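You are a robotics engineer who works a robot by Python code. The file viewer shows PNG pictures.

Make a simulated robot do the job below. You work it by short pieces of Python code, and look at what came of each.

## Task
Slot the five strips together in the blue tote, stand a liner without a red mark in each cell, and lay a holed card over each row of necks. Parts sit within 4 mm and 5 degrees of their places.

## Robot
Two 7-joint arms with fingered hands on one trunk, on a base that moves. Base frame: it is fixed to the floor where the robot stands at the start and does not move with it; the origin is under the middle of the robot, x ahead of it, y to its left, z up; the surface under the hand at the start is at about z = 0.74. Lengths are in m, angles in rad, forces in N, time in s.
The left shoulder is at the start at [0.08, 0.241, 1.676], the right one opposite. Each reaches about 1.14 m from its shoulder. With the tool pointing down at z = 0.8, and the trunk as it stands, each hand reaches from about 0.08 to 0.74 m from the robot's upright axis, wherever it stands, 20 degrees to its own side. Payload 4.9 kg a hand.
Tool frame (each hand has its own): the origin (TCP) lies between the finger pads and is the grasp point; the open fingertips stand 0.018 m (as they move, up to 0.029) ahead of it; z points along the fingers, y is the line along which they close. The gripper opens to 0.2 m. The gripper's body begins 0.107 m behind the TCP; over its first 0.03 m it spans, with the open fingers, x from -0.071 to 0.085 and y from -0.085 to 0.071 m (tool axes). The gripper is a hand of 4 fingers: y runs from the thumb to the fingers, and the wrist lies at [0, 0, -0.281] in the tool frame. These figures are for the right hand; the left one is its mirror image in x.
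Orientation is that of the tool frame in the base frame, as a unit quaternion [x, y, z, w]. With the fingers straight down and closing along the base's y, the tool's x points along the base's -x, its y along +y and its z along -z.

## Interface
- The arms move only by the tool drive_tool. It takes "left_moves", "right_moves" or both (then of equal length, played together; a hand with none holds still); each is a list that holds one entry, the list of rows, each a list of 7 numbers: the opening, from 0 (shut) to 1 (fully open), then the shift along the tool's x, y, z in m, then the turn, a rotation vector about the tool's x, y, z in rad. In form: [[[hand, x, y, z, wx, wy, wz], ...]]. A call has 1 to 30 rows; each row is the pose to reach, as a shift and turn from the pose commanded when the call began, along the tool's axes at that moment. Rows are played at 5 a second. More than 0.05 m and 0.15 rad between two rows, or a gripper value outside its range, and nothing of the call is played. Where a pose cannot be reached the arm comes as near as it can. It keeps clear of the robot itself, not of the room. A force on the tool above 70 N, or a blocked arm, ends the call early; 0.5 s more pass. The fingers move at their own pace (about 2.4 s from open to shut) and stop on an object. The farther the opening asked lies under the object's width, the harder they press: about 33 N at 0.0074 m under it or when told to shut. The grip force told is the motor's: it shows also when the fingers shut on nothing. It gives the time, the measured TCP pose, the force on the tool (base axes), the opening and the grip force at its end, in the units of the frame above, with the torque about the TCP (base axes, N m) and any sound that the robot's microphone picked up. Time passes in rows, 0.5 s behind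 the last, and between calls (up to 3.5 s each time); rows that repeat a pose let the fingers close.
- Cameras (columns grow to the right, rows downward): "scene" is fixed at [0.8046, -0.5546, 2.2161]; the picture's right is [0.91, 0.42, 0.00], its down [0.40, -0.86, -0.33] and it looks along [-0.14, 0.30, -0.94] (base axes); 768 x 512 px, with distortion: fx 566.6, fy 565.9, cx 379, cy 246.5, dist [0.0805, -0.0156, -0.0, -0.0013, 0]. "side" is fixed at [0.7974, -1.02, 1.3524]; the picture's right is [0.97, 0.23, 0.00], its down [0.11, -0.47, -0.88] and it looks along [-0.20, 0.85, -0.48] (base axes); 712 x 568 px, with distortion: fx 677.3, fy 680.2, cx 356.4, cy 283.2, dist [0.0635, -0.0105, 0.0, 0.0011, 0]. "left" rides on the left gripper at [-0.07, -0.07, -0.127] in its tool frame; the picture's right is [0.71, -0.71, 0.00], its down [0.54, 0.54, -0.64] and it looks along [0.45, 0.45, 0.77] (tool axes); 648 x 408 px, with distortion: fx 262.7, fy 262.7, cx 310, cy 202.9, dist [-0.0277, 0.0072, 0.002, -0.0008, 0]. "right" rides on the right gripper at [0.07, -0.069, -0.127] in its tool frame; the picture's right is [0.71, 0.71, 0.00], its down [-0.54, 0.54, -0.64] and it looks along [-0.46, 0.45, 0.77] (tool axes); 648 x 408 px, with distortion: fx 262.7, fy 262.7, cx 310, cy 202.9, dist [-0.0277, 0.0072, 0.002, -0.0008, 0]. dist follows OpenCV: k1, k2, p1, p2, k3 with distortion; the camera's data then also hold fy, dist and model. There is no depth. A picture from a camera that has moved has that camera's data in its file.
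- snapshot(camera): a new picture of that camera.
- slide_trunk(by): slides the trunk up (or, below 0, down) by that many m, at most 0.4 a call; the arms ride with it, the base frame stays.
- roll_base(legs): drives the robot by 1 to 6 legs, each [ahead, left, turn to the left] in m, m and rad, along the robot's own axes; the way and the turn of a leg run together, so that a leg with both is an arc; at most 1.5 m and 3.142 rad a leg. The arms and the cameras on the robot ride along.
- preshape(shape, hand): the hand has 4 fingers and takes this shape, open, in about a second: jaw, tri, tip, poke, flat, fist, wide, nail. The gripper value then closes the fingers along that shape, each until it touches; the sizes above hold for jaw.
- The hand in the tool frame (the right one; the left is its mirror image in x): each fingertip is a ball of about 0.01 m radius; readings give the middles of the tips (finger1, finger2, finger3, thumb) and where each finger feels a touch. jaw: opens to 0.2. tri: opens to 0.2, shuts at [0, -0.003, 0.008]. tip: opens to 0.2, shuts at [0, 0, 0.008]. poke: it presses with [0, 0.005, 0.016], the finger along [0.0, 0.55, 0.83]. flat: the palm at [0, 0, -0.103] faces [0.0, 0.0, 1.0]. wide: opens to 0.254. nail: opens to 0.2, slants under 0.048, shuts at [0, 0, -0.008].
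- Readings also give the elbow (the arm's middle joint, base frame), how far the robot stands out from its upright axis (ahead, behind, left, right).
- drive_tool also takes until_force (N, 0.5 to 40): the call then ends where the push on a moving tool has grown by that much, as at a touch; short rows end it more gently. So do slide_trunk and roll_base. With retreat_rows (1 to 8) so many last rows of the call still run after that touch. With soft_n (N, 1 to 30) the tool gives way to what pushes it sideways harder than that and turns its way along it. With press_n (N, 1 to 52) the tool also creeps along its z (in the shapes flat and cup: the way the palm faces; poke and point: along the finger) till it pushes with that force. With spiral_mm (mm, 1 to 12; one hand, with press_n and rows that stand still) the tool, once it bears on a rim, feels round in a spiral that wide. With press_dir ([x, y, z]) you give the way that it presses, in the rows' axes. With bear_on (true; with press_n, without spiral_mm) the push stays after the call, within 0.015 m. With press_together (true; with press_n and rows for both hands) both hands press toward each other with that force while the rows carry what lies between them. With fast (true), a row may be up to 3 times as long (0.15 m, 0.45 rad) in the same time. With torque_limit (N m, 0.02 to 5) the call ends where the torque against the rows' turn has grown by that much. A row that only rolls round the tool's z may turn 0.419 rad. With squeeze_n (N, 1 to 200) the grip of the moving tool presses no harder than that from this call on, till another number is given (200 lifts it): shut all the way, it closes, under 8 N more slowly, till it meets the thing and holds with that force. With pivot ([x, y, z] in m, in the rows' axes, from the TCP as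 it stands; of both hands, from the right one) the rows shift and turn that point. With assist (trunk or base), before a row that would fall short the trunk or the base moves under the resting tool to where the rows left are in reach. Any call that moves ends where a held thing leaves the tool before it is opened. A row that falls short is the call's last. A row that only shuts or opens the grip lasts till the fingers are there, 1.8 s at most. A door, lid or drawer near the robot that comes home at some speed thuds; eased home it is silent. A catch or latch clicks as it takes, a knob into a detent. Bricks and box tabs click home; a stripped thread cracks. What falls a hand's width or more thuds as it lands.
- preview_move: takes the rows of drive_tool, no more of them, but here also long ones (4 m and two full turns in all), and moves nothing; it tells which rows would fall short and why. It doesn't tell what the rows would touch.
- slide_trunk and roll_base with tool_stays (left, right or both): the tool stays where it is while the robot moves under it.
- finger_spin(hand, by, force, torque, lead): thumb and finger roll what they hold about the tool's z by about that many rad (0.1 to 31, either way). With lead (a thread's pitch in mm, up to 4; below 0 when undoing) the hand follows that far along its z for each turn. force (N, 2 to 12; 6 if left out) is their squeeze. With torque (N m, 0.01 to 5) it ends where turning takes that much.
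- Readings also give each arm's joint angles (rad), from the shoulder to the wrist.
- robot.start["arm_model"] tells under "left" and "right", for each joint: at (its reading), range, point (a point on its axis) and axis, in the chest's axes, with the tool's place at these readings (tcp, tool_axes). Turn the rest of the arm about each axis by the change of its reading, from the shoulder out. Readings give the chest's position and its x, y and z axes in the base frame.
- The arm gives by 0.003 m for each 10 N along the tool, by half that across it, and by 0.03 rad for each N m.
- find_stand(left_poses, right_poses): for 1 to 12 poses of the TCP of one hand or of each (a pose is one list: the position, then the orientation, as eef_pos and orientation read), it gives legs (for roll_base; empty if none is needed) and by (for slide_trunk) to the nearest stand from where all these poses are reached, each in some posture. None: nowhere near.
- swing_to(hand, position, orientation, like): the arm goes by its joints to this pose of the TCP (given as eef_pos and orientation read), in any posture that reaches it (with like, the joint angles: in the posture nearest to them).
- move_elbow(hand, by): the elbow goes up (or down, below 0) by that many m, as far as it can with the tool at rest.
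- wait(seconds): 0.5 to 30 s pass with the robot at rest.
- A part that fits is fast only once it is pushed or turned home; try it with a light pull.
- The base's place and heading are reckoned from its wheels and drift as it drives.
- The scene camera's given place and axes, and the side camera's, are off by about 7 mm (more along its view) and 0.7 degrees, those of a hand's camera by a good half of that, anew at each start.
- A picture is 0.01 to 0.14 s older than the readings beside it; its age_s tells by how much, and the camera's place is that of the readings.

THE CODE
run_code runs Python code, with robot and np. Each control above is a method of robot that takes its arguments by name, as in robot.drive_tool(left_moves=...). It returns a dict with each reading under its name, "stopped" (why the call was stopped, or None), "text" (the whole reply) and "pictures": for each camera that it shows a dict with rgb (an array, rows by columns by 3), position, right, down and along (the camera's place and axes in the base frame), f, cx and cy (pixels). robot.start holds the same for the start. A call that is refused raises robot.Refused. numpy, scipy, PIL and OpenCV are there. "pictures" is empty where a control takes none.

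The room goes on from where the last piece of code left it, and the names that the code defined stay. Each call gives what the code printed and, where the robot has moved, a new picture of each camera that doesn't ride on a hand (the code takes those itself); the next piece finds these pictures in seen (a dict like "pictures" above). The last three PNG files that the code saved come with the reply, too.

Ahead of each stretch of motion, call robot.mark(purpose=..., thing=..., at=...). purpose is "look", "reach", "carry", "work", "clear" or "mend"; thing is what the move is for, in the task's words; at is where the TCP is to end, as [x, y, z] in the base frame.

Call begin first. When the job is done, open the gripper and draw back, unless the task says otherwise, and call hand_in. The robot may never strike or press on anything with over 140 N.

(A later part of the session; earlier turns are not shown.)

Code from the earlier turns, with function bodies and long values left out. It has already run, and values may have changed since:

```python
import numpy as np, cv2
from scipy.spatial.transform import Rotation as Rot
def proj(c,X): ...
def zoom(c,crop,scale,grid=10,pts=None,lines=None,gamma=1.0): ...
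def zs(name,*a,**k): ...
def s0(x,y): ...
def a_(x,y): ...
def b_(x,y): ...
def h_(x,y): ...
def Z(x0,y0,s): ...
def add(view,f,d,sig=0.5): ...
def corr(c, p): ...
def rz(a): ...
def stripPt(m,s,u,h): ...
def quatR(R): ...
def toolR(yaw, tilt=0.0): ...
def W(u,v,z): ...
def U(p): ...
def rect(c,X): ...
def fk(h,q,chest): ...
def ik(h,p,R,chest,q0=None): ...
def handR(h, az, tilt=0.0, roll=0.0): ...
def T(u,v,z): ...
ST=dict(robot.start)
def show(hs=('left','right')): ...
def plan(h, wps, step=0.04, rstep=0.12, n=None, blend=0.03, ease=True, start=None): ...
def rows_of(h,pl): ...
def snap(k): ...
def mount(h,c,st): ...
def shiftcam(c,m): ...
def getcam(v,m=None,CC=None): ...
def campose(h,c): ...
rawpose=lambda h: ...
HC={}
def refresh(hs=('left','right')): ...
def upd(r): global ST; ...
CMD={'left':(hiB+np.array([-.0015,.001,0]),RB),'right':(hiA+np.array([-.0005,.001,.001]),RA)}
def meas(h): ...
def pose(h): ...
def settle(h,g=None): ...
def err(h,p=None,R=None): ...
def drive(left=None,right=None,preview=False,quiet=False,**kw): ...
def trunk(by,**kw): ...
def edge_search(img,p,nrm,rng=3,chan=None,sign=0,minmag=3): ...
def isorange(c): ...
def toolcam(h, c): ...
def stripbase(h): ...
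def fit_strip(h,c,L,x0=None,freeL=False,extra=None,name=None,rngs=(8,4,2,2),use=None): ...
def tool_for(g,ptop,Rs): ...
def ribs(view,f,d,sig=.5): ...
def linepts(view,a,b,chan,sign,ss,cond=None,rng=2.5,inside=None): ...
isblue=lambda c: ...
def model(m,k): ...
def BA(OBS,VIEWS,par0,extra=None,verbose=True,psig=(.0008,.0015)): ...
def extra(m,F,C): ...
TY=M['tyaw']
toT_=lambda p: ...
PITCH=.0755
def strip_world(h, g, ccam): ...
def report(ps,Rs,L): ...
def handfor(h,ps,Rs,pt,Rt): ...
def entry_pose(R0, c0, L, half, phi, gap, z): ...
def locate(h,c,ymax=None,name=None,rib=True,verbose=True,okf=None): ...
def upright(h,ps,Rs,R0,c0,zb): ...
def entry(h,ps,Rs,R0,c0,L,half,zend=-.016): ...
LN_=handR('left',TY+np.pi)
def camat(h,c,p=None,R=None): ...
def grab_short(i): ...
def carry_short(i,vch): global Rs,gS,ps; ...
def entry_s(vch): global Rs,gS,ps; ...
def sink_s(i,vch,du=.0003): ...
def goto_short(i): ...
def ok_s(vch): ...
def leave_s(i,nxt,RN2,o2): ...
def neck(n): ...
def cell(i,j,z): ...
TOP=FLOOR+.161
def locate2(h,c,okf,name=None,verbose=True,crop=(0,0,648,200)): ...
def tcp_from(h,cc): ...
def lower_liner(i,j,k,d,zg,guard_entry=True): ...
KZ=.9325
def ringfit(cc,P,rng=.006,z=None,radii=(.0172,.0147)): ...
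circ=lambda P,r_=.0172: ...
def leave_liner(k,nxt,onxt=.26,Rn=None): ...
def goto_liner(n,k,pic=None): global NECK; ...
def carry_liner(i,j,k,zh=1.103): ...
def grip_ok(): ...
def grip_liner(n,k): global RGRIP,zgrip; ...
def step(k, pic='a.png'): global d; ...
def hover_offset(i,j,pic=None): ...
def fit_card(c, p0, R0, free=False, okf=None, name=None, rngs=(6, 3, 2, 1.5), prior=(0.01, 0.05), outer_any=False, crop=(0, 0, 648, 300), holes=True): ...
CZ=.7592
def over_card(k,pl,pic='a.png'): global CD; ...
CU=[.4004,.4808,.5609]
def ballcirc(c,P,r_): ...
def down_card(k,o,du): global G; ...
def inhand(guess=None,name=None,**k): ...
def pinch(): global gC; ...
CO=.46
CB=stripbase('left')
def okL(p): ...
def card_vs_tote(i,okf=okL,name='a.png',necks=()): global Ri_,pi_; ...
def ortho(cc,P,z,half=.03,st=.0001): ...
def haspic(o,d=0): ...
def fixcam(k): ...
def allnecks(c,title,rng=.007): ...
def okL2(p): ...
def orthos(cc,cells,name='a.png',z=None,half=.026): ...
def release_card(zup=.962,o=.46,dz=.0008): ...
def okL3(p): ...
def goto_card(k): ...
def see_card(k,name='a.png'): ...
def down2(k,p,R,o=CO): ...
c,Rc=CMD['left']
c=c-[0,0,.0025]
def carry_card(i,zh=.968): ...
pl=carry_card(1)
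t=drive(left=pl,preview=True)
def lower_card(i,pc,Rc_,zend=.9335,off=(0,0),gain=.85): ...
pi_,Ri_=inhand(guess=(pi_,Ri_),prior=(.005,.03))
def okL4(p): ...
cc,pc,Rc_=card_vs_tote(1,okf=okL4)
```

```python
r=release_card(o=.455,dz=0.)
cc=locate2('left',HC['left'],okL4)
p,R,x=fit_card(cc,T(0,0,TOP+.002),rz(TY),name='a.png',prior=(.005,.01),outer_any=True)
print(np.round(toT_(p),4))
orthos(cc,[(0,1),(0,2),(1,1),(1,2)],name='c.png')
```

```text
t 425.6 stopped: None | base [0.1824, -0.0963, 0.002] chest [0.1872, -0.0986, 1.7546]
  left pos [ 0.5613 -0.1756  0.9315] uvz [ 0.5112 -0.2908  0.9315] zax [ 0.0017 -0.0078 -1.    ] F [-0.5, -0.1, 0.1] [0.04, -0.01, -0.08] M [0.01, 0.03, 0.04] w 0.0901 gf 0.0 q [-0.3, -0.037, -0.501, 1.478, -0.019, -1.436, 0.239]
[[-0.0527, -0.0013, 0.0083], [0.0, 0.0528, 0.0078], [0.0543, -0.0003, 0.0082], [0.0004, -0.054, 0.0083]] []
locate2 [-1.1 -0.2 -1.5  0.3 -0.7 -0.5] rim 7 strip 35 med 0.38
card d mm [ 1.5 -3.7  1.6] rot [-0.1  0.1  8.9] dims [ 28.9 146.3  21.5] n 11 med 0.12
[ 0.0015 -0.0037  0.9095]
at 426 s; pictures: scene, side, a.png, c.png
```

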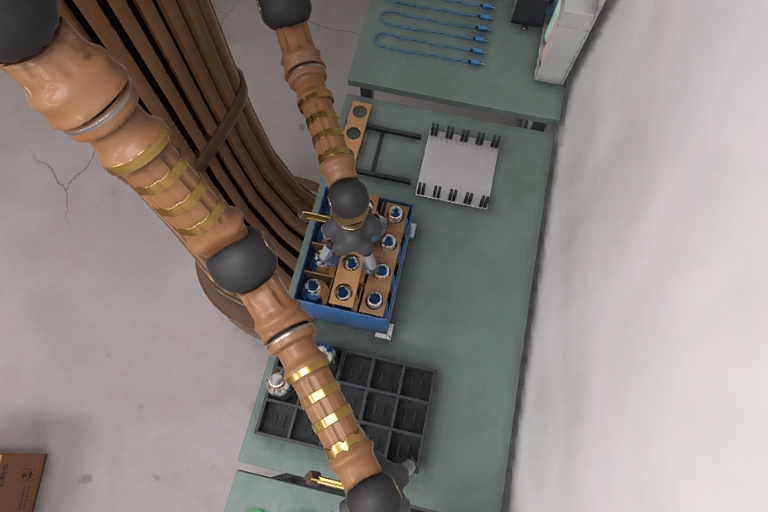

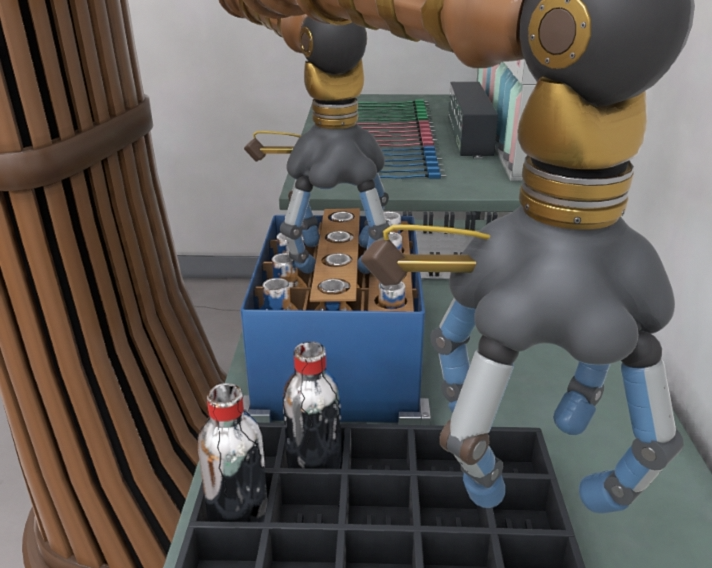

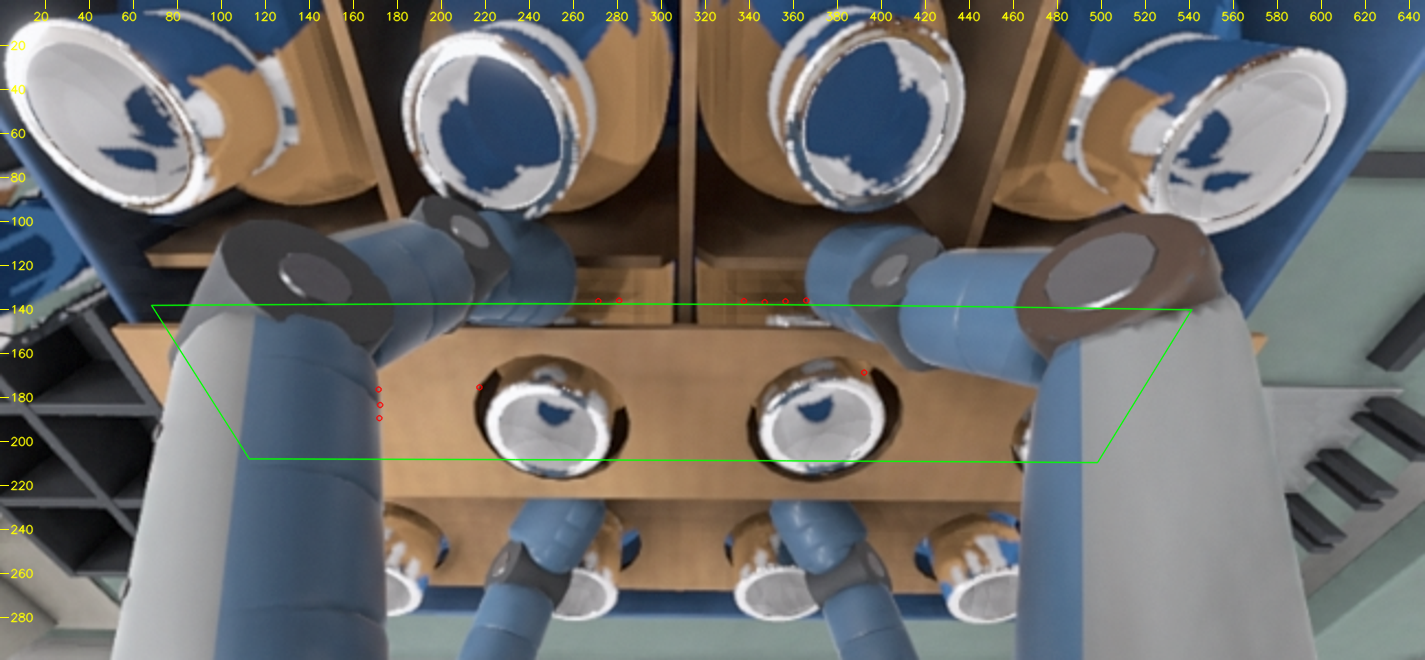

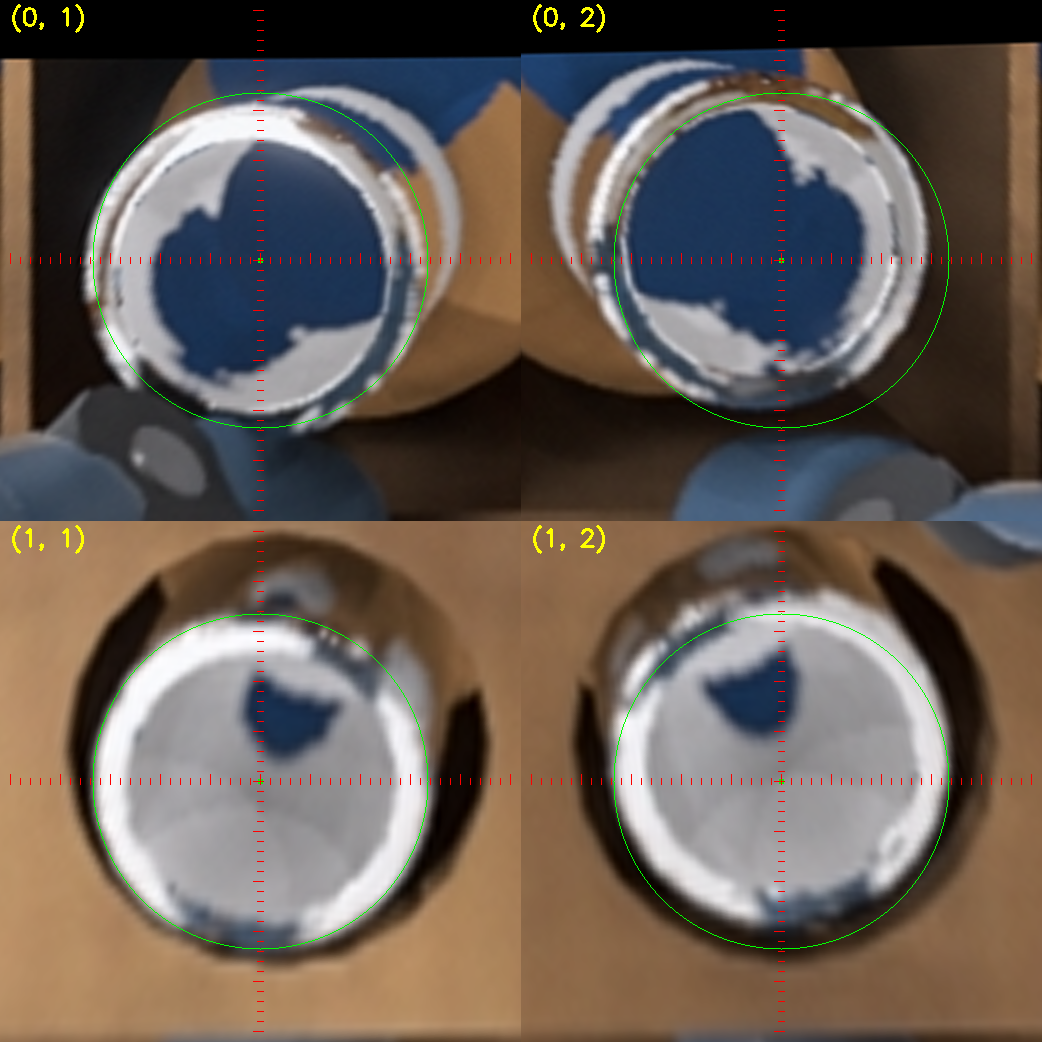

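```python
r=release_card(o=.475,dz=0.)
cc=locate2('left',HC['left'],okL4)
p,R,x=fit_card(cc,T(0,0,TOP+.002),rz(TY),name='a.png',prior=(.005,.01),outer_any=True)
print(np.round(toT_(p),4))
orthos(cc,[(0,1),(0,2),(1,1),(1,2)],name='c.png')
```

```text
t 426.7 stopped: None | base [0.1824, -0.0963, 0.002] chest [0.1872, -0.0986, 1.7546]
  left pos [ 0.5613 -0.1756  0.9315] uvz [ 0.5112 -0.2908  0.9315] zax [ 0.0017 -0.0078 -1.    ] F [0.6, -0.1, -0.5] [-0.11, 0.07, 0.25] M [0.0, 0.02, 0.0] w 0.0954 gf 0.0 q [-0.3, -0.037, -0.501, 1.478, -0.019, -1.436, 0.239]
[[-0.0578, 0.0001, 0.0081], [0.0002, 0.0572, 0.0087], [0.0568, -0.0001, 0.0078], [-0.0006, -0.0571, 0.0079]] []
locate2 [-1.1 -0.1 -1.5  0.3 -0.8 -0.4] rim 7 strip 33 med 0.35
card d mm [-1.1 -0.1  2.5] rot [-2.6 27.6  0.6] dims [ 28.9 146.3  21.9] n 70 med 0.16
[-0.0011 -0.0001  0.9104]
at 427 s; pictures: scene, side, a.png, c.png
```

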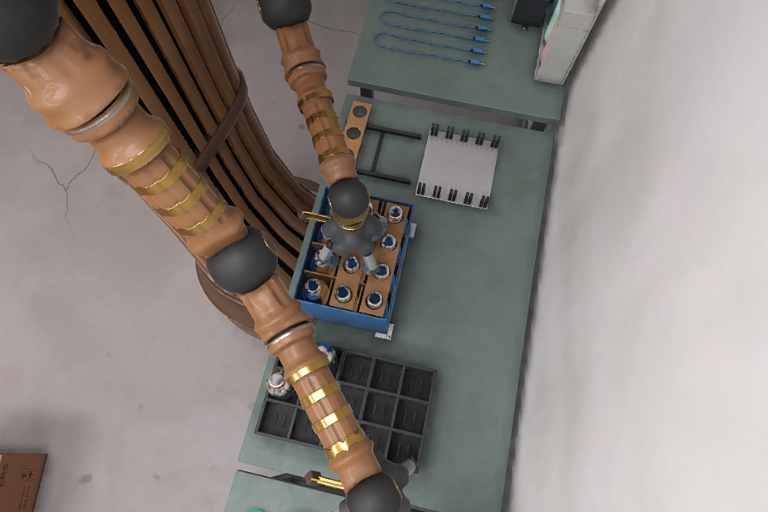

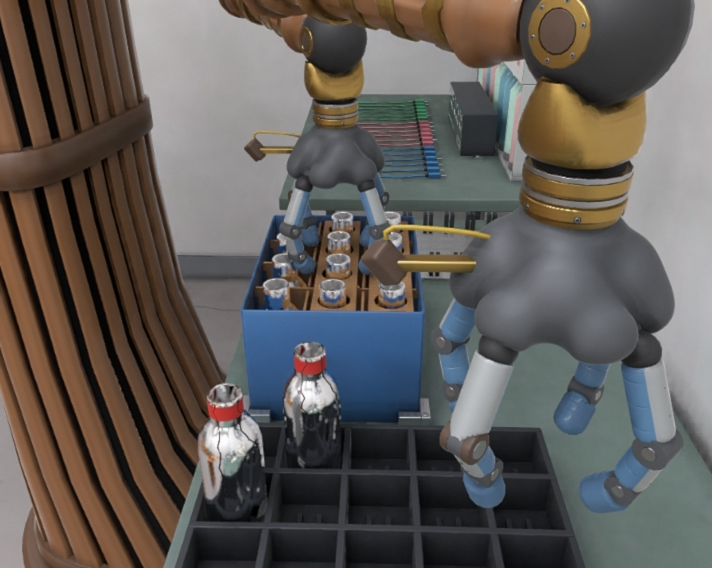

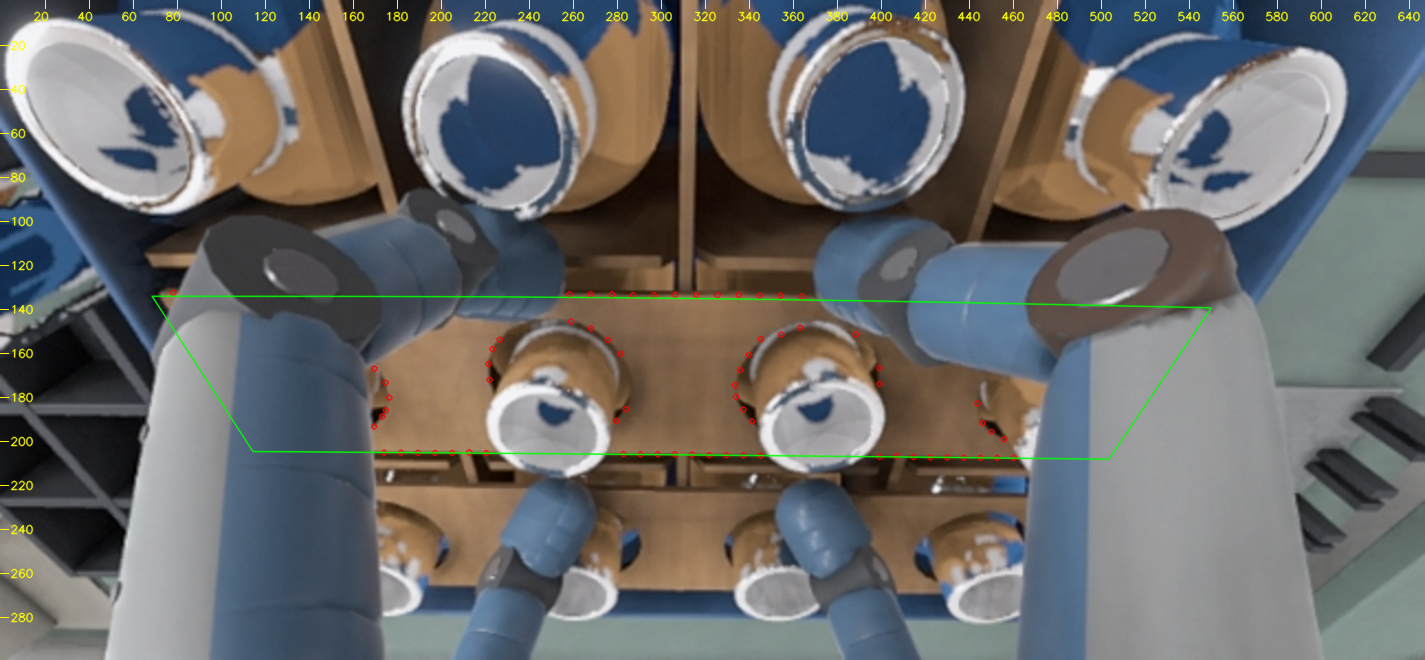

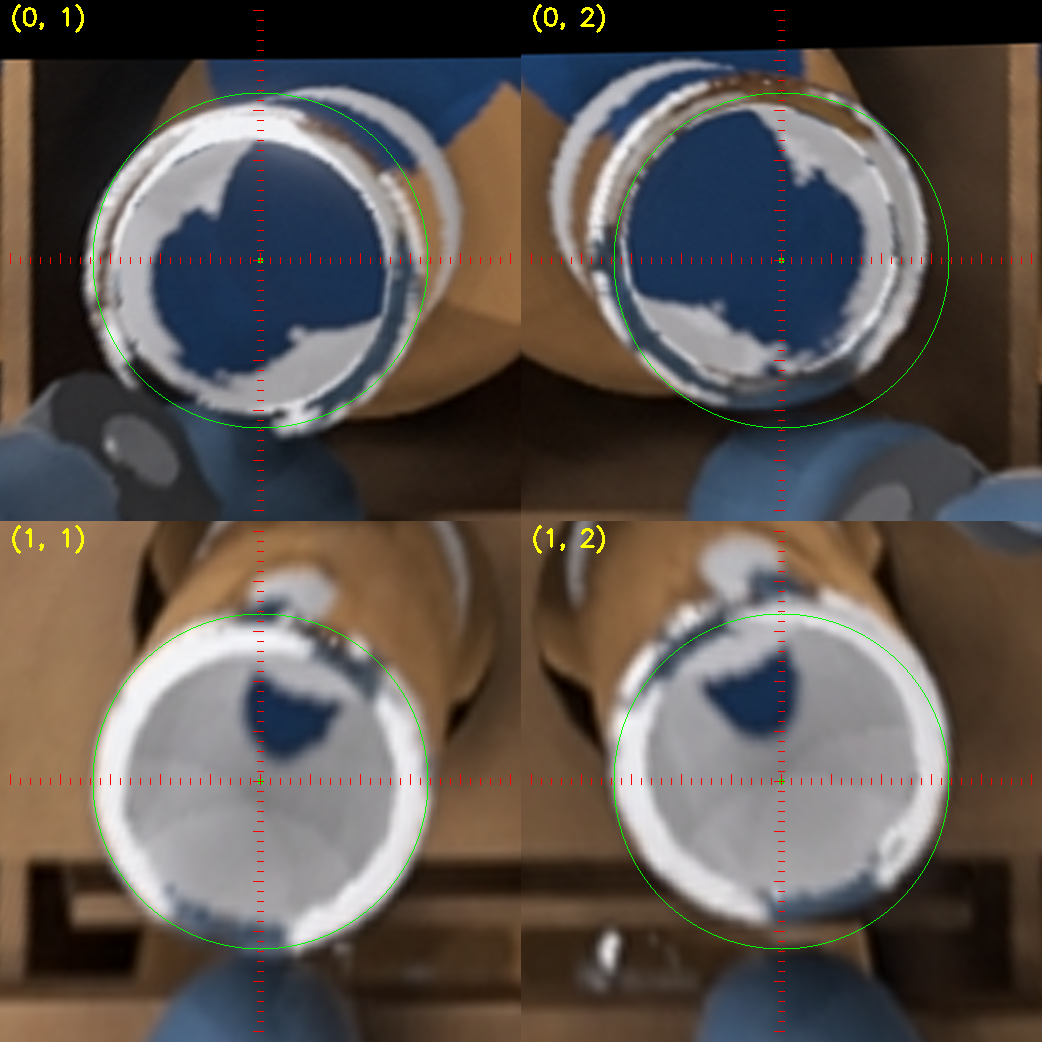

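```python
c,Rc=CMD['left']; cu=U(c)
r=drive(left=[(c+[0,0,.005],Rc,.475),(c+[0,0,.018],Rc,.475),(c+[0,0,.036],Rc,.475)],quiet=True) if False else None
P=W(CU[0]-.001,.0787,.80)
robot.mark(purpose='reach',thing='holed card',at=list(map(float,np.r_[P[:2],.764])))
pl=[(c+[0,0,.005],Rc,.475),(c+[0,0,.018],Rc,.475)]
pl+=plan('left',[(W(cu[0],cu[1]+.01,.982),LN_,.48),(W(.455,-.07,.978),LN_,.48),(W(CU[0],.0787,.88),LN_,.48),(P,LN_,.48)],step=.042,blend=.025,start=pl[-1][:2])
print(np.round([np.r_[U(q[0]),q[2]] for q in pl],3))
t=drive(left=pl,preview=True); print(t[:200]); assert 'every row is in reach' in t
r=drive(left=pl); show('left'); print(ST['left_fingertips'])
cc=camat('left',HC['left'])
p,R,x=fit_card(cc,W(CU[0]-.001,.0787,CZ),rz(TY-.012),prior=(.005,.02),rngs=(8,4,2,1.5),name='a.png',crop=(0,0,648,300))
print(U(p),np.round(Rot.from_matrix(rz(TY).T@R).as_rotvec(),4))
pm,Rm=meas('left'); ft=np.array(ST['left_fingertips']); print(np.round([(pm+Rm@f-p)@R for f in ft],4))
```

```text
[[ 0.511 -0.291  0.936  0.475]
 [ 0.511 -0.291  0.95   0.475]
 [ 0.511 -0.285  0.967  0.478]
 [ 0.506 -0.261  0.981  0.48 ]
 [ 0.495 -0.221  0.981  0.48 ]
 [ 0.484 -0.18   0.98   0.48 ]
 [ 0.474 -0.14   0.979  0.48 ]
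 [ 0.463 -0.1    0.979  0.48 ]
 [ 0.452 -0.061  0.971  0.48 ]
 [ 0.439 -0.028  0.95   0.48 ]
 [ 0.427  0.006  0.928  0.48 ]
 [ 0.415  0.039  0.906  0.48 ]
 [ 0.404  0.07   0.883  0.48 ]
 [ 0.4    0.079  0.846  0.48 ]
 [ 0.4    0.079  0.815  0.48 ]
 [ 0.399  0.079  0.8    0.48 ]]
every row is in reach
left fingertips at the last pose, as now bent (base frame): [[0.342, 0.114, 0.792], [0.421, 0.131, 0.792], [0.404, 0.21, 0.792], [0.325, 0.193, 0.792]]
left cam-cmd mm [ 0.4 -0.7 -1.1] mrad [1.8 0.3 1.5] | raw-cmd mm [-1.  -0.7 -1.1] mrad [ 1.  -1.8 -0.5]
t 431.0 stopped: None | base [0.1824, -0.0963, 0.002] chest [0.1858, -0.0977, 1.7553]
  left pos [0.3736 0.1617 0.8   ] uvz [0.3994 0.0787 0.8   ] zax [ 0.  0. -1.] F [-0.2, 0.4, 0.1]  M [-0.03, -0.01, -0.01] w 0.0973 gf 0.1 q [-0.262, -0.571, 0.099, 1.511, 0.065, -0.941, -0.435]
[[-0.0578, 0.0001, 0.0081], [0.0002, 0.0572, 0.0087], [0.0568, -0.0001, 0.0078], [0.0003, -0.0578, 0.0081]]
card d mm [ 0.4 -0.8  0.6] rot [-1.9  9.5 -4.5] dims [ 28.9 146.3  21.5] n 110 med 0.18
[0.3998 0.0779 0.7598] [-0.0018  0.0095 -0.0165]
[[-0.0413 -0.0415  0.0305]
 [ 0.0401 -0.0394  0.0307]
 [ 0.0382  0.0411  0.0318]
 [-0.0425  0.0405  0.0307]]
at 431 s; pictures: scene, side, a.png
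```

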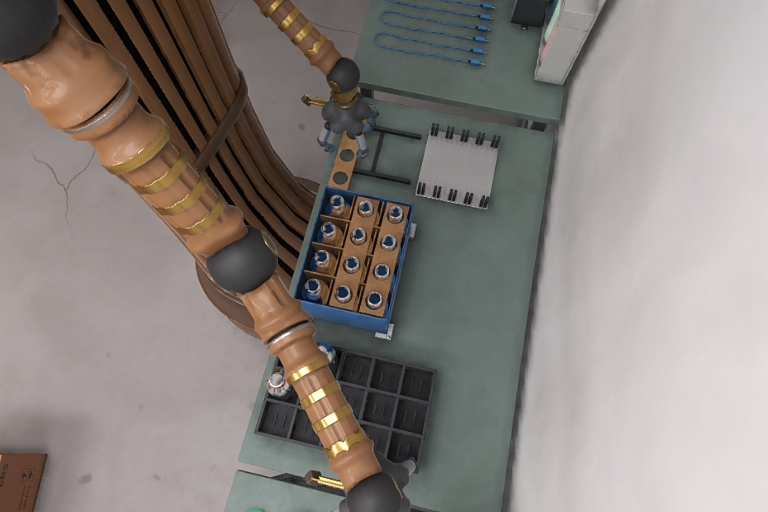

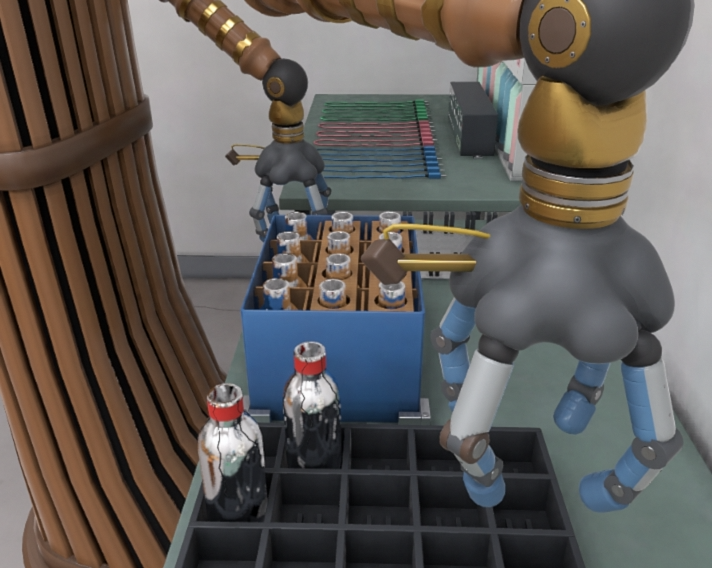

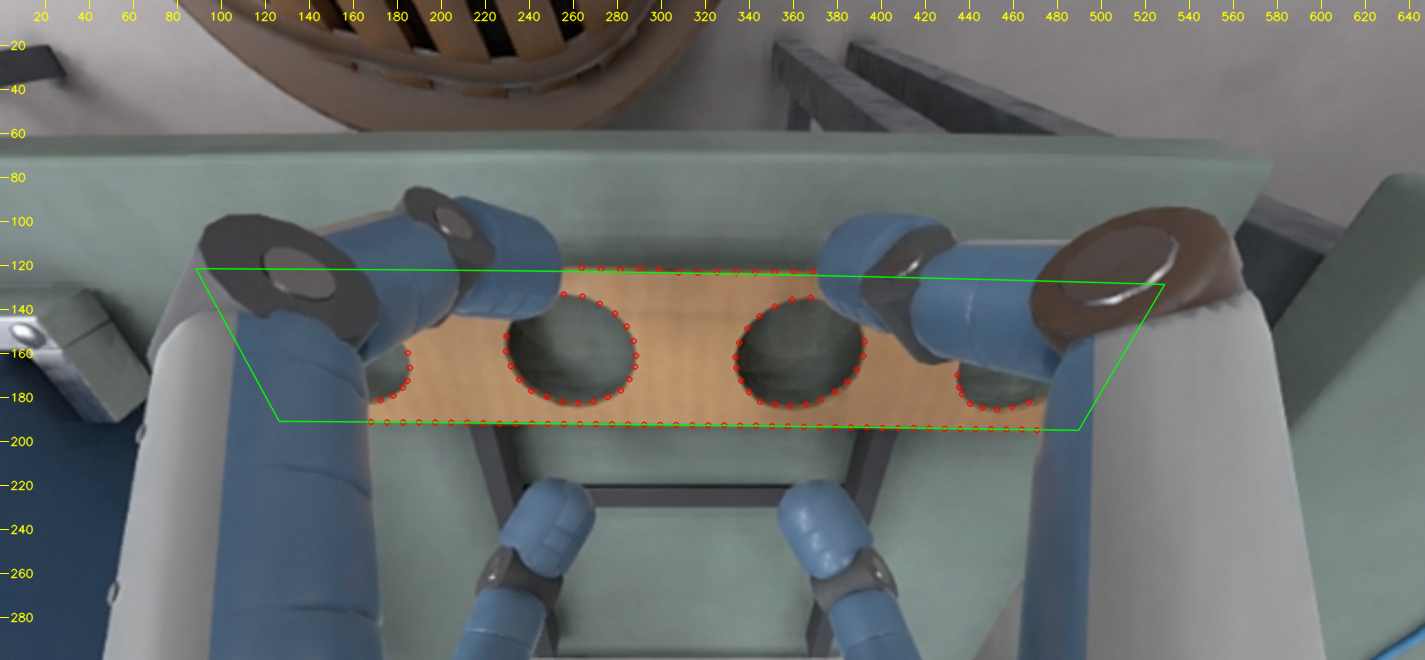

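```python
pm,Rm=meas('left'); c,Rc=CMD['left']
G=np.r_[(p+.5*(c-pm))[:2],.765]; Rg=rz(-.0175)@LN_
r=drive(left=[(np.r_[G[:2],G[2]+z],Rg,.48) for z in(.028,.020,.013,.007,.002,0)],until_force=3); show('left')
pq,Rq=inhand(guess=(np.array([0,0,.0055]),CB),name='a.png',prior=(.005,.01))
```

```text
left cam-cmd mm [-0.5  0.1 -2.2] mrad [ 2.8 -2.9  0.7] | raw-cmd mm [-1.7  0.1 -0.7] mrad [ 0.   0.  -0.8]
t 433.0 stopped: None | base [0.1824, -0.0963, 0.002] chest [0.186, -0.0977, 1.7553]
  left pos [0.3744 0.1613 0.765 ] uvz [0.4001 0.0782 0.765 ] zax [ 0.  0. -1.] F [0.0, 0.3, 0.0]  M [0.0, 0.0, 0.01] w 0.0973 gf 0.1 q [-0.272, -0.513, 0.105, 1.375, 0.065, -0.864, -0.452]
card d mm [-0.1  0.4  0.6] rot [ 0.1 -3.1 -0.9] dims [ 28.9 146.3  21.3] n 117 med 0.12
  in hand: centre (along,across,z) mm [ 0.2 -0.4  4.9] rot (pitch,roll,yaw) mrad [ 0.1 -3.1 -0.9]
at 433 s; pictures: scene, side, a.png
```

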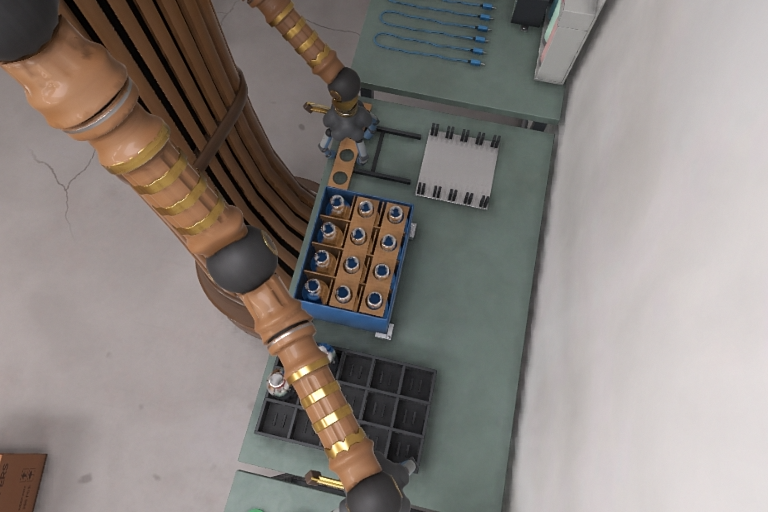

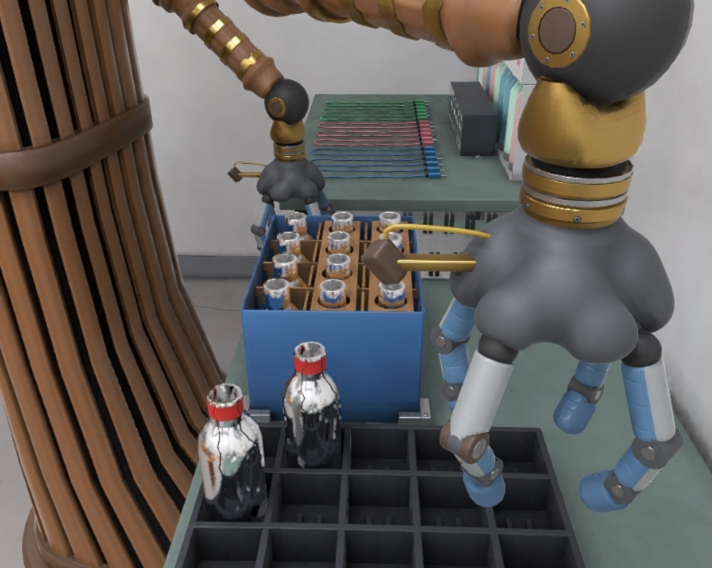

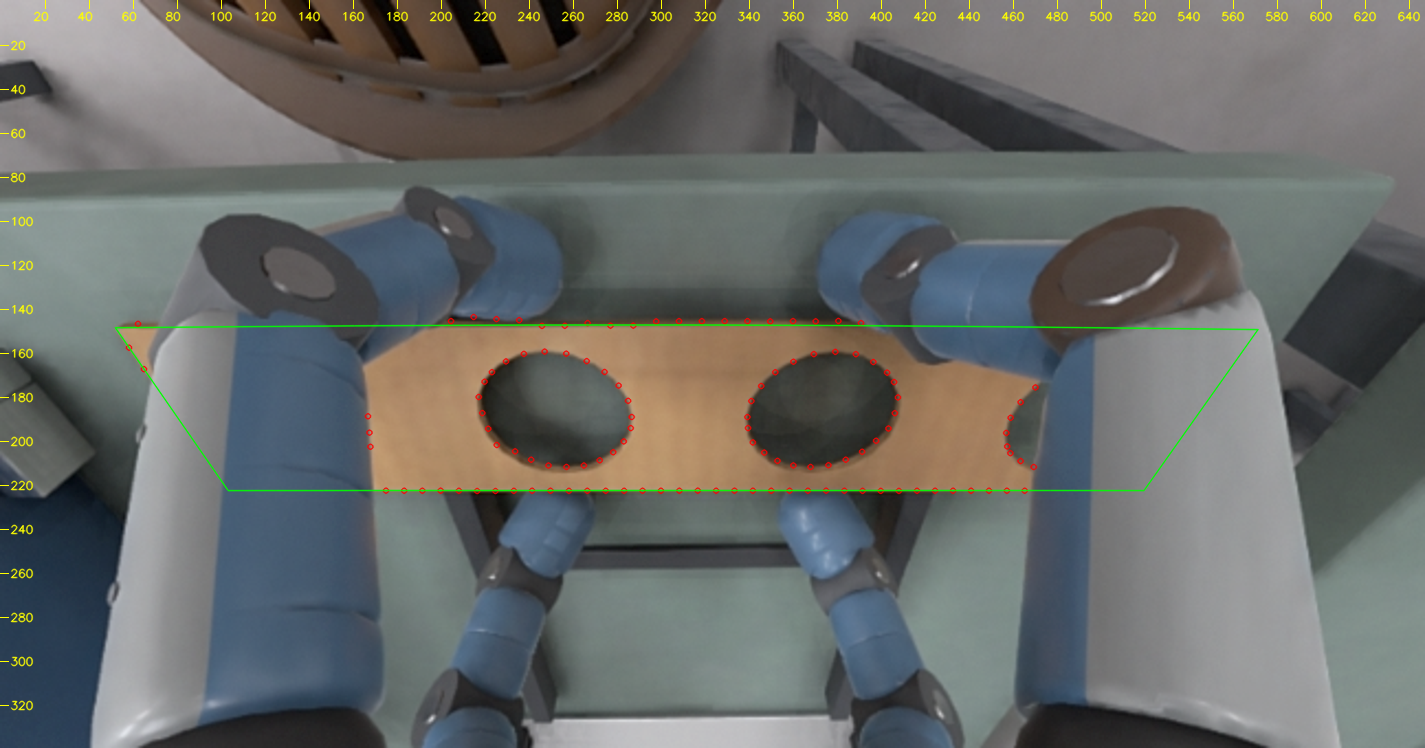

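```python
c,Rc=CMD['left']
r=drive(left=[(c+[0,0,.0003],Rc,.36)]*4,squeeze_n=8); show('left'); print(ST['left_fingertips'])
pi_,Ri_=inhand(guess=(np.array([0,0,.0045]),CB),name='a.png',prior=(.005,.03))
def carry_card0(zh=.970):
    c,Rc=CMD['left']; Hh=T(-PITCH,0,zh)
    rv=Rot.from_matrix(CB.T@Ri_).as_rotvec(); Rn=rz(-rv[2])@LN_
    Hh=Hh-np.r_[(Rn@pi_)[:2],0]
    pl1=[(c+[0,0,z],Rc,.36) for z in(.004,.012,.028)]
    return Hh,pl1+plan('left',[(np.r_[c[:2],.88],Rc,.36),(np.r_[(c+W(.02,-.03,0))[:2],.985],Rn,.36),(W(.452,-.10,.99),Rn,.36),(Hh+W(.006,.07,.02),Rn,.36),(Hh,Rn,.36)],step=.04,blend=.03,start=pl1[-1][:2])
Hh,pl=carry_card0(); print(np.round([U(q[0]) for q in pl],3)); print(drive(left=pl,preview=True))
```

```text
left cam-cmd mm [-1.   0.2 -2.6] mrad [ 2.9 -2.7  0.7] | raw-cmd mm [-0.9  1.   0.2] mrad [ 0.   0.  -0.8]
t 434.4 stopped: None | base [0.1824, -0.0963, 0.002] chest [0.186, -0.0977, 1.7553]
  left pos [0.3744 0.1613 0.7653] uvz [0.4001 0.0782 0.7653] zax [ 0.  0. -1.] F [-0.3, 0.1, -0.6] [-0.27, 0.32, 0.31] M [-0.01, 0.01, -0.01] w 0.0877 gf 8.0 q [-0.272, -0.513, 0.105, 1.375, 0.065, -0.864, -0.452]
   left_touch [[-0.046, 0.004, 0.0072], [-0.0045, 0.0448, 0.0073], [0.0463, -0.0054, 0.0068], [0.0054, -0.0468, 0.0076]]
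[[-0.051, -0.0014, 0.0074], [0.0014, 0.0502, 0.0065], [0.0512, 0.0012, 0.0076], [-0.0003, -0.0526, 0.0075]]
card d mm [-0.6  1.7  0.7] rot [ -3.1 -10.5  -4.7] dims [ 28.9 146.3  21.3] n 105 med 0.19
  in hand: centre (along,across,z) mm [ 0.8 -1.6  3.8] rot (pitch,roll,yaw) mrad [ -3.1 -10.5  -4.7]
[[ 0.4    0.078  0.769]
 [ 0.4    0.078  0.777]
 [ 0.4    0.078  0.793]
 [ 0.4    0.078  0.81 ]
 [ 0.4    0.078  0.843]
 [ 0.402  0.076  0.88 ]
 [ 0.407  0.068  0.917]
 [ 0.414  0.057  0.952]
 [ 0.421  0.04   0.979]
 [ 0.429  0.008  0.986]
 [ 0.437 -0.029  0.988]
 [ 0.445 -0.067  0.989]
 [ 0.45  -0.104  0.99 ]
 [ 0.449 -0.142  0.99 ]
 [ 0.446 -0.179  0.99 ]
 [ 0.443 -0.217  0.989]
 [ 0.439 -0.254  0.981]
 [ 0.437 -0.281  0.974]
 [ 0.436 -0.294  0.97 ]]
every row is in reach
left fingertips at the last pose, as now bent (base frame): [[0.46, -0.237, 0.963], [0.531, -0.221, 0.963], [0.516, -0.152, 0.963], [0.444, -0.167, 0.963]]
at 434 s; pictures: scene, side, a.png
```

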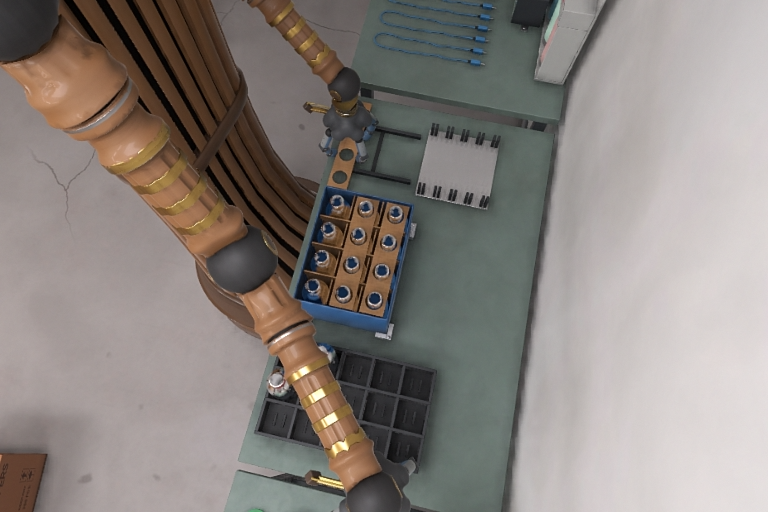

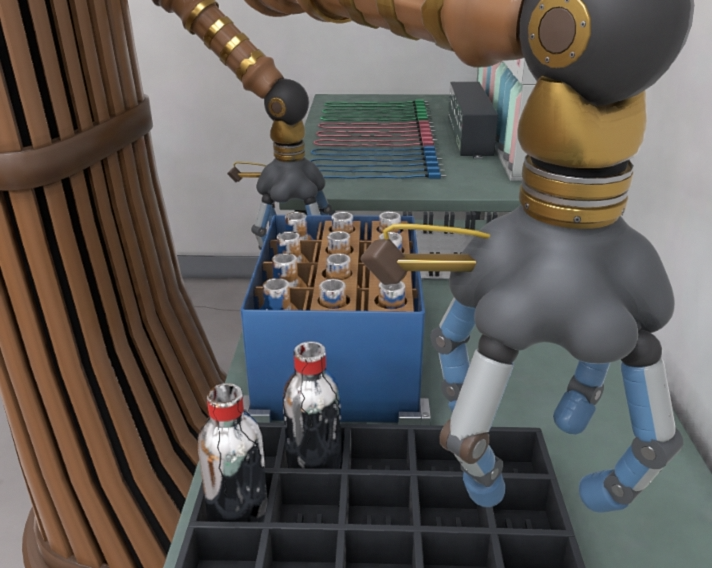

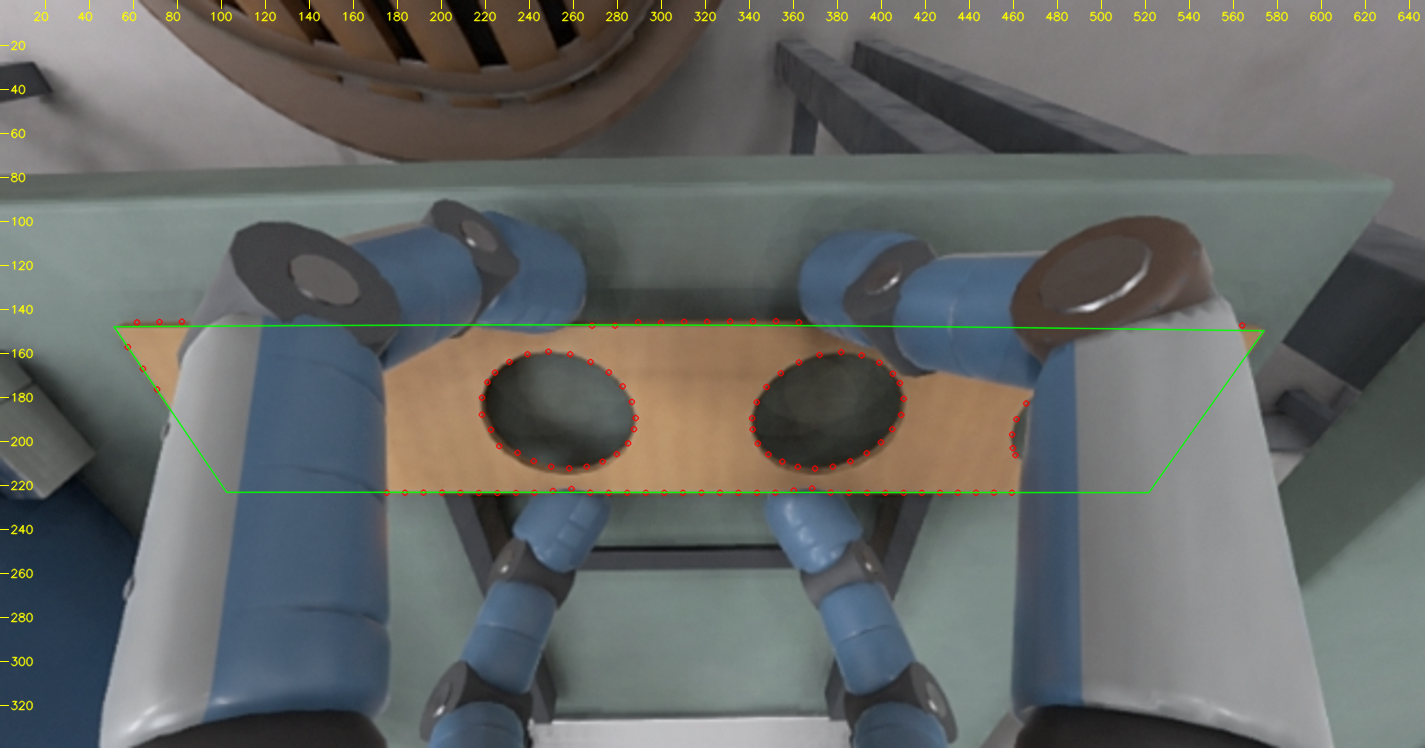

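```python
robot.mark(purpose='carry',thing='holed card',at=list(map(float,np.r_[Hh[:2],.934])))
r=drive(left=pl); show('left')
pi_,Ri_=inhand(guess=(pi_,Ri_),name='b.png',prior=(.005,.02))
cc,pc,Rc_=card_vs_tote(0,okf=lambda p:p[1]<104 or (275<p[0]<350 and p[1]<143) or (p[1]<120 and (p[0]<105 or p[0]>545)) or (p[1]>228 and (290<p[0]<335 or 180<p[0]<215 or 405<p[0]<455)))
```

```text
left cam-cmd mm [ 0.6 -3.   0. ] mrad [ 5.  -0.   2.1] | raw-cmd mm [-0.1 -1.7  0.5] mrad [1.8 1.  3.8]
t 439.4 stopped: None | base [0.1824, -0.0963, 0.002] chest [0.1868, -0.1008, 1.754]
  left pos [ 0.4885 -0.1947  0.97  ] uvz [ 0.436 -0.294  0.97 ] zax [ 0.  0. -1.] F [-0.4, -0.5, 0.3]  M [0.02, 0.01, -0.03] w 0.0877 gf 8.0 q [-0.267, -0.131, -0.632, 1.646, -0.08, -1.538, 0.33]
   left_touch [[-0.0463, 0.0044, 0.0073], [-0.0049, 0.0451, 0.0075], [0.046, -0.0062, 0.0064], [0.0049, -0.0468, 0.0068]]
card d mm [-0.3 -0.1 -0.2] rot [1.1 1.1 4.8] dims [ 28.9 146.3  21.5] n 45 med 0.2
  in hand: centre (along,across,z) mm [ 0.5 -1.7  3.9] rot (pitch,roll,yaw) mrad [-2.  -9.4  0.1]
locate2 [-1.2 -0.4  0.5  1.5 -1.  -1.2] rim 21 strip 19 med 0.21
tcp (tote) [-0.0754 -0.0054  0.9695] cmd [-0.0749 -0.0017  0.97  ]
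card (tote) off mm [ -0.7  -3.8 965.6] rot mrad [ 0.5 -8.5  7.7]
at 439 s; pictures: scene, side, b.png, a.png
```

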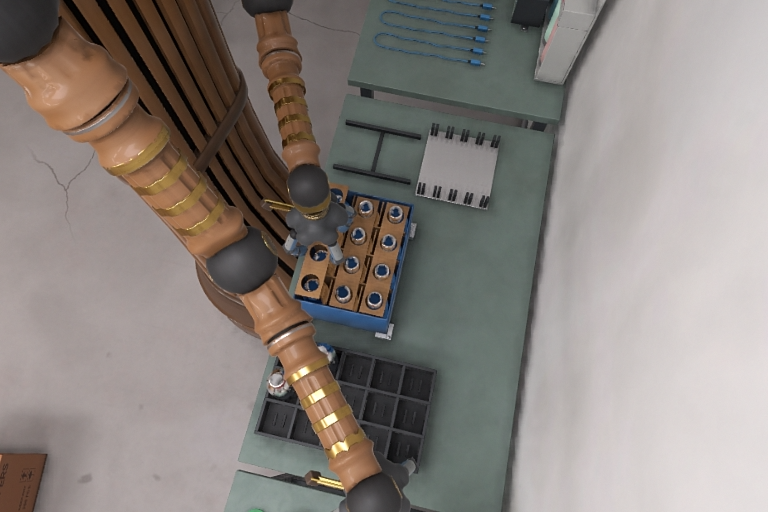

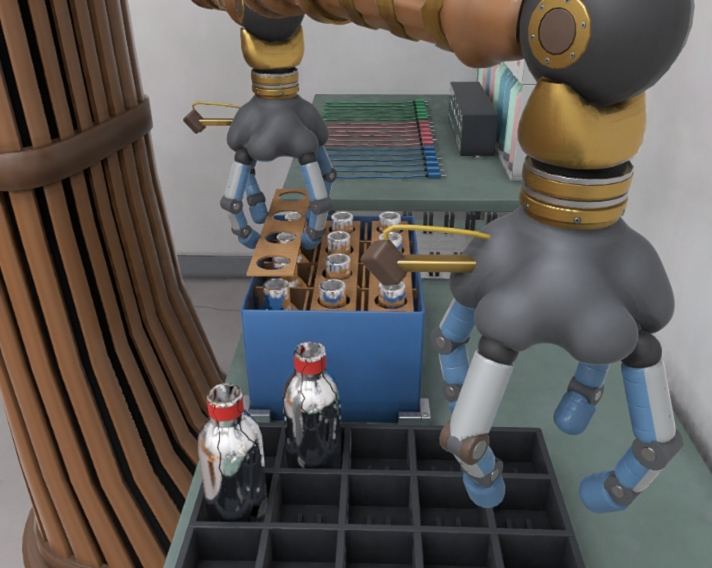

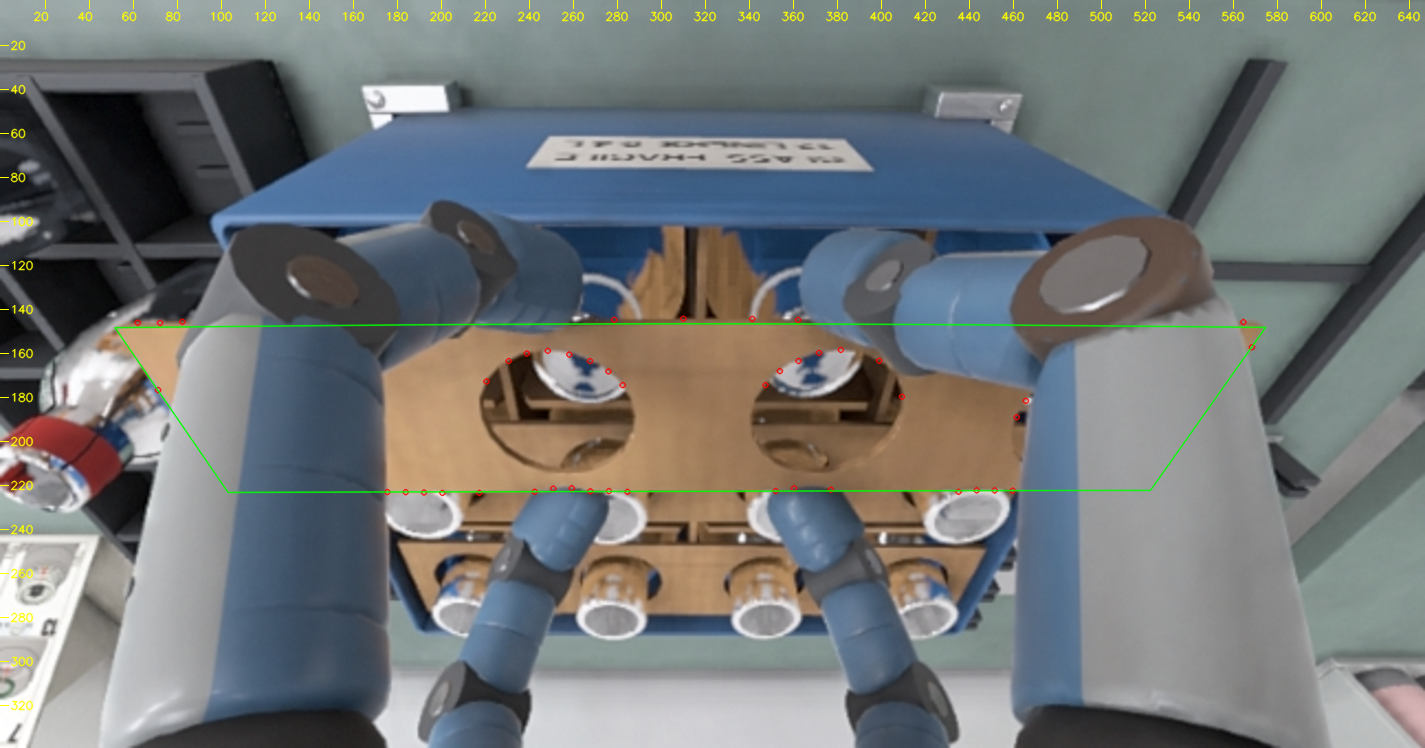

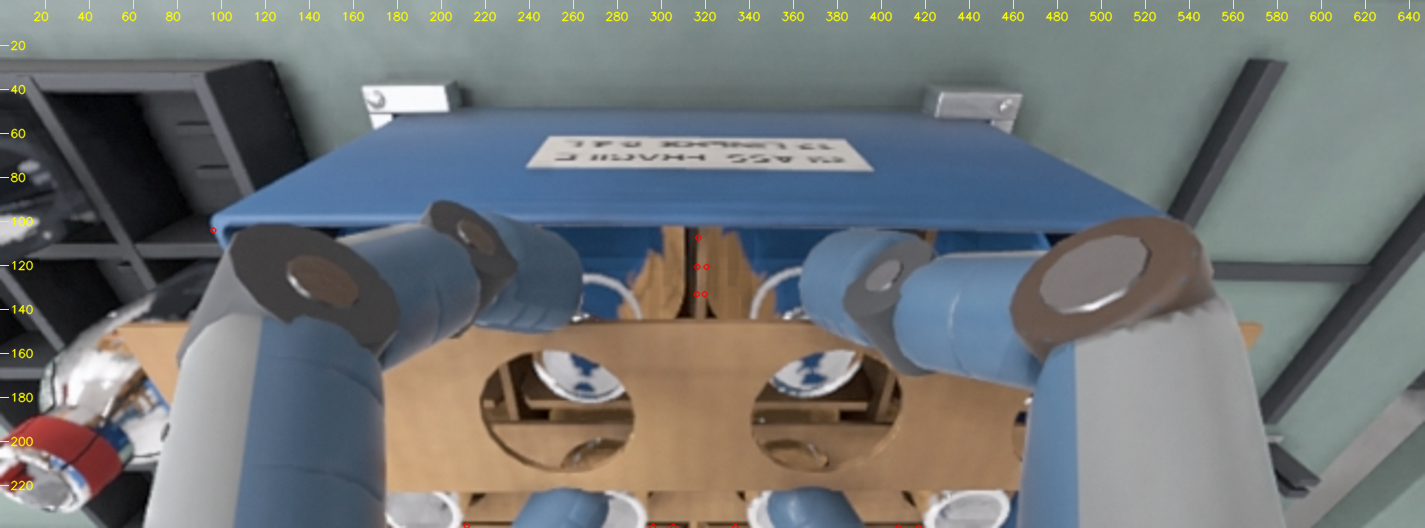

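```python
orthos(cc,[(2,0),(2,1),(2,2),(2,3)],name='c.png')
c,Rc=CMD['left']
Rn=rz(-.005)@Rc; q=c+W(.0003,.002,0)
r=drive(left=[(np.r_[q[:2],z],Rn,.36) for z in(.965,.957,.949,.9445)],until_force=2.5); show('left')
pi_,Ri_=inhand(guess=(pi_,Ri_),prior=(.005,.02))
okL5=lambda p:p[1]<124 or (275<p[0]<350 and p[1]<143) or (p[1]<135 and (p[0]<105 or p[0]>545)) or (p[1]>228 and (290<p[0]<335 or 180<p[0]<215 or 405<p[0]<455))
cc,pc,Rc_=card_vs_tote(0,okf=okL5)
zs('b.png',HC['left'],(0,0,648,330),2.2,grid=20,lines=[proj(cc,circ(cell(i,j,KZ),.0168)) for i in(0,1,2) for j in range(4)])
```

```text
left cam-cmd mm [ 1.6 -2.7 -1.5] mrad [1.9 2.3 0. ] | raw-cmd mm [ 2.1 -0.7 -0.1] mrad [ 4.5  0.2 -0.1]
t 440.8 stopped: None | base [0.1824, -0.0963, 0.002] chest [0.1869, -0.1008, 1.754]
  left pos [ 0.4884 -0.1927  0.9445] uvz [ 0.4363 -0.292   0.9445] zax [ 0.  0. -1.] F [-0.1, -0.7, -0.9]  M [0.01, 0.04, 0.01] w 0.0877 gf 8.3 q [-0.265, -0.122, -0.628, 1.576, -0.075, -1.477, 0.321]
   left_touch [[-0.0458, 0.0047, 0.0075], [-0.005, 0.0453, 0.0068], [0.0464, -0.0053, 0.0072], [0.0046, -0.0471, 0.0066]]
card d mm [-0.2 -0.1  0.1] rot [1.3 1.5 1.7] dims [ 28.9 146.3  21.5] n 63 med 0.33
  in hand: centre (along,across,z) mm [ 0.3 -1.7  3.8] rot (pitch,roll,yaw) mrad [-0.7 -7.9  1.9]
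locate2 [-0.2 -0.3 -0.6  2.7 -0.3 -0.3] rim 14 strip 16 med 0.15
tcp (tote) [-0.0741 -0.002   0.9437] cmd [-0.0746  0.0003  0.9445]
card (tote) off mm [  0.3  -0.5 939.9] rot mrad [ 1.9 -4.2  1.6]
at 441 s; pictures: scene, side, c.png, a.png, b.png
```

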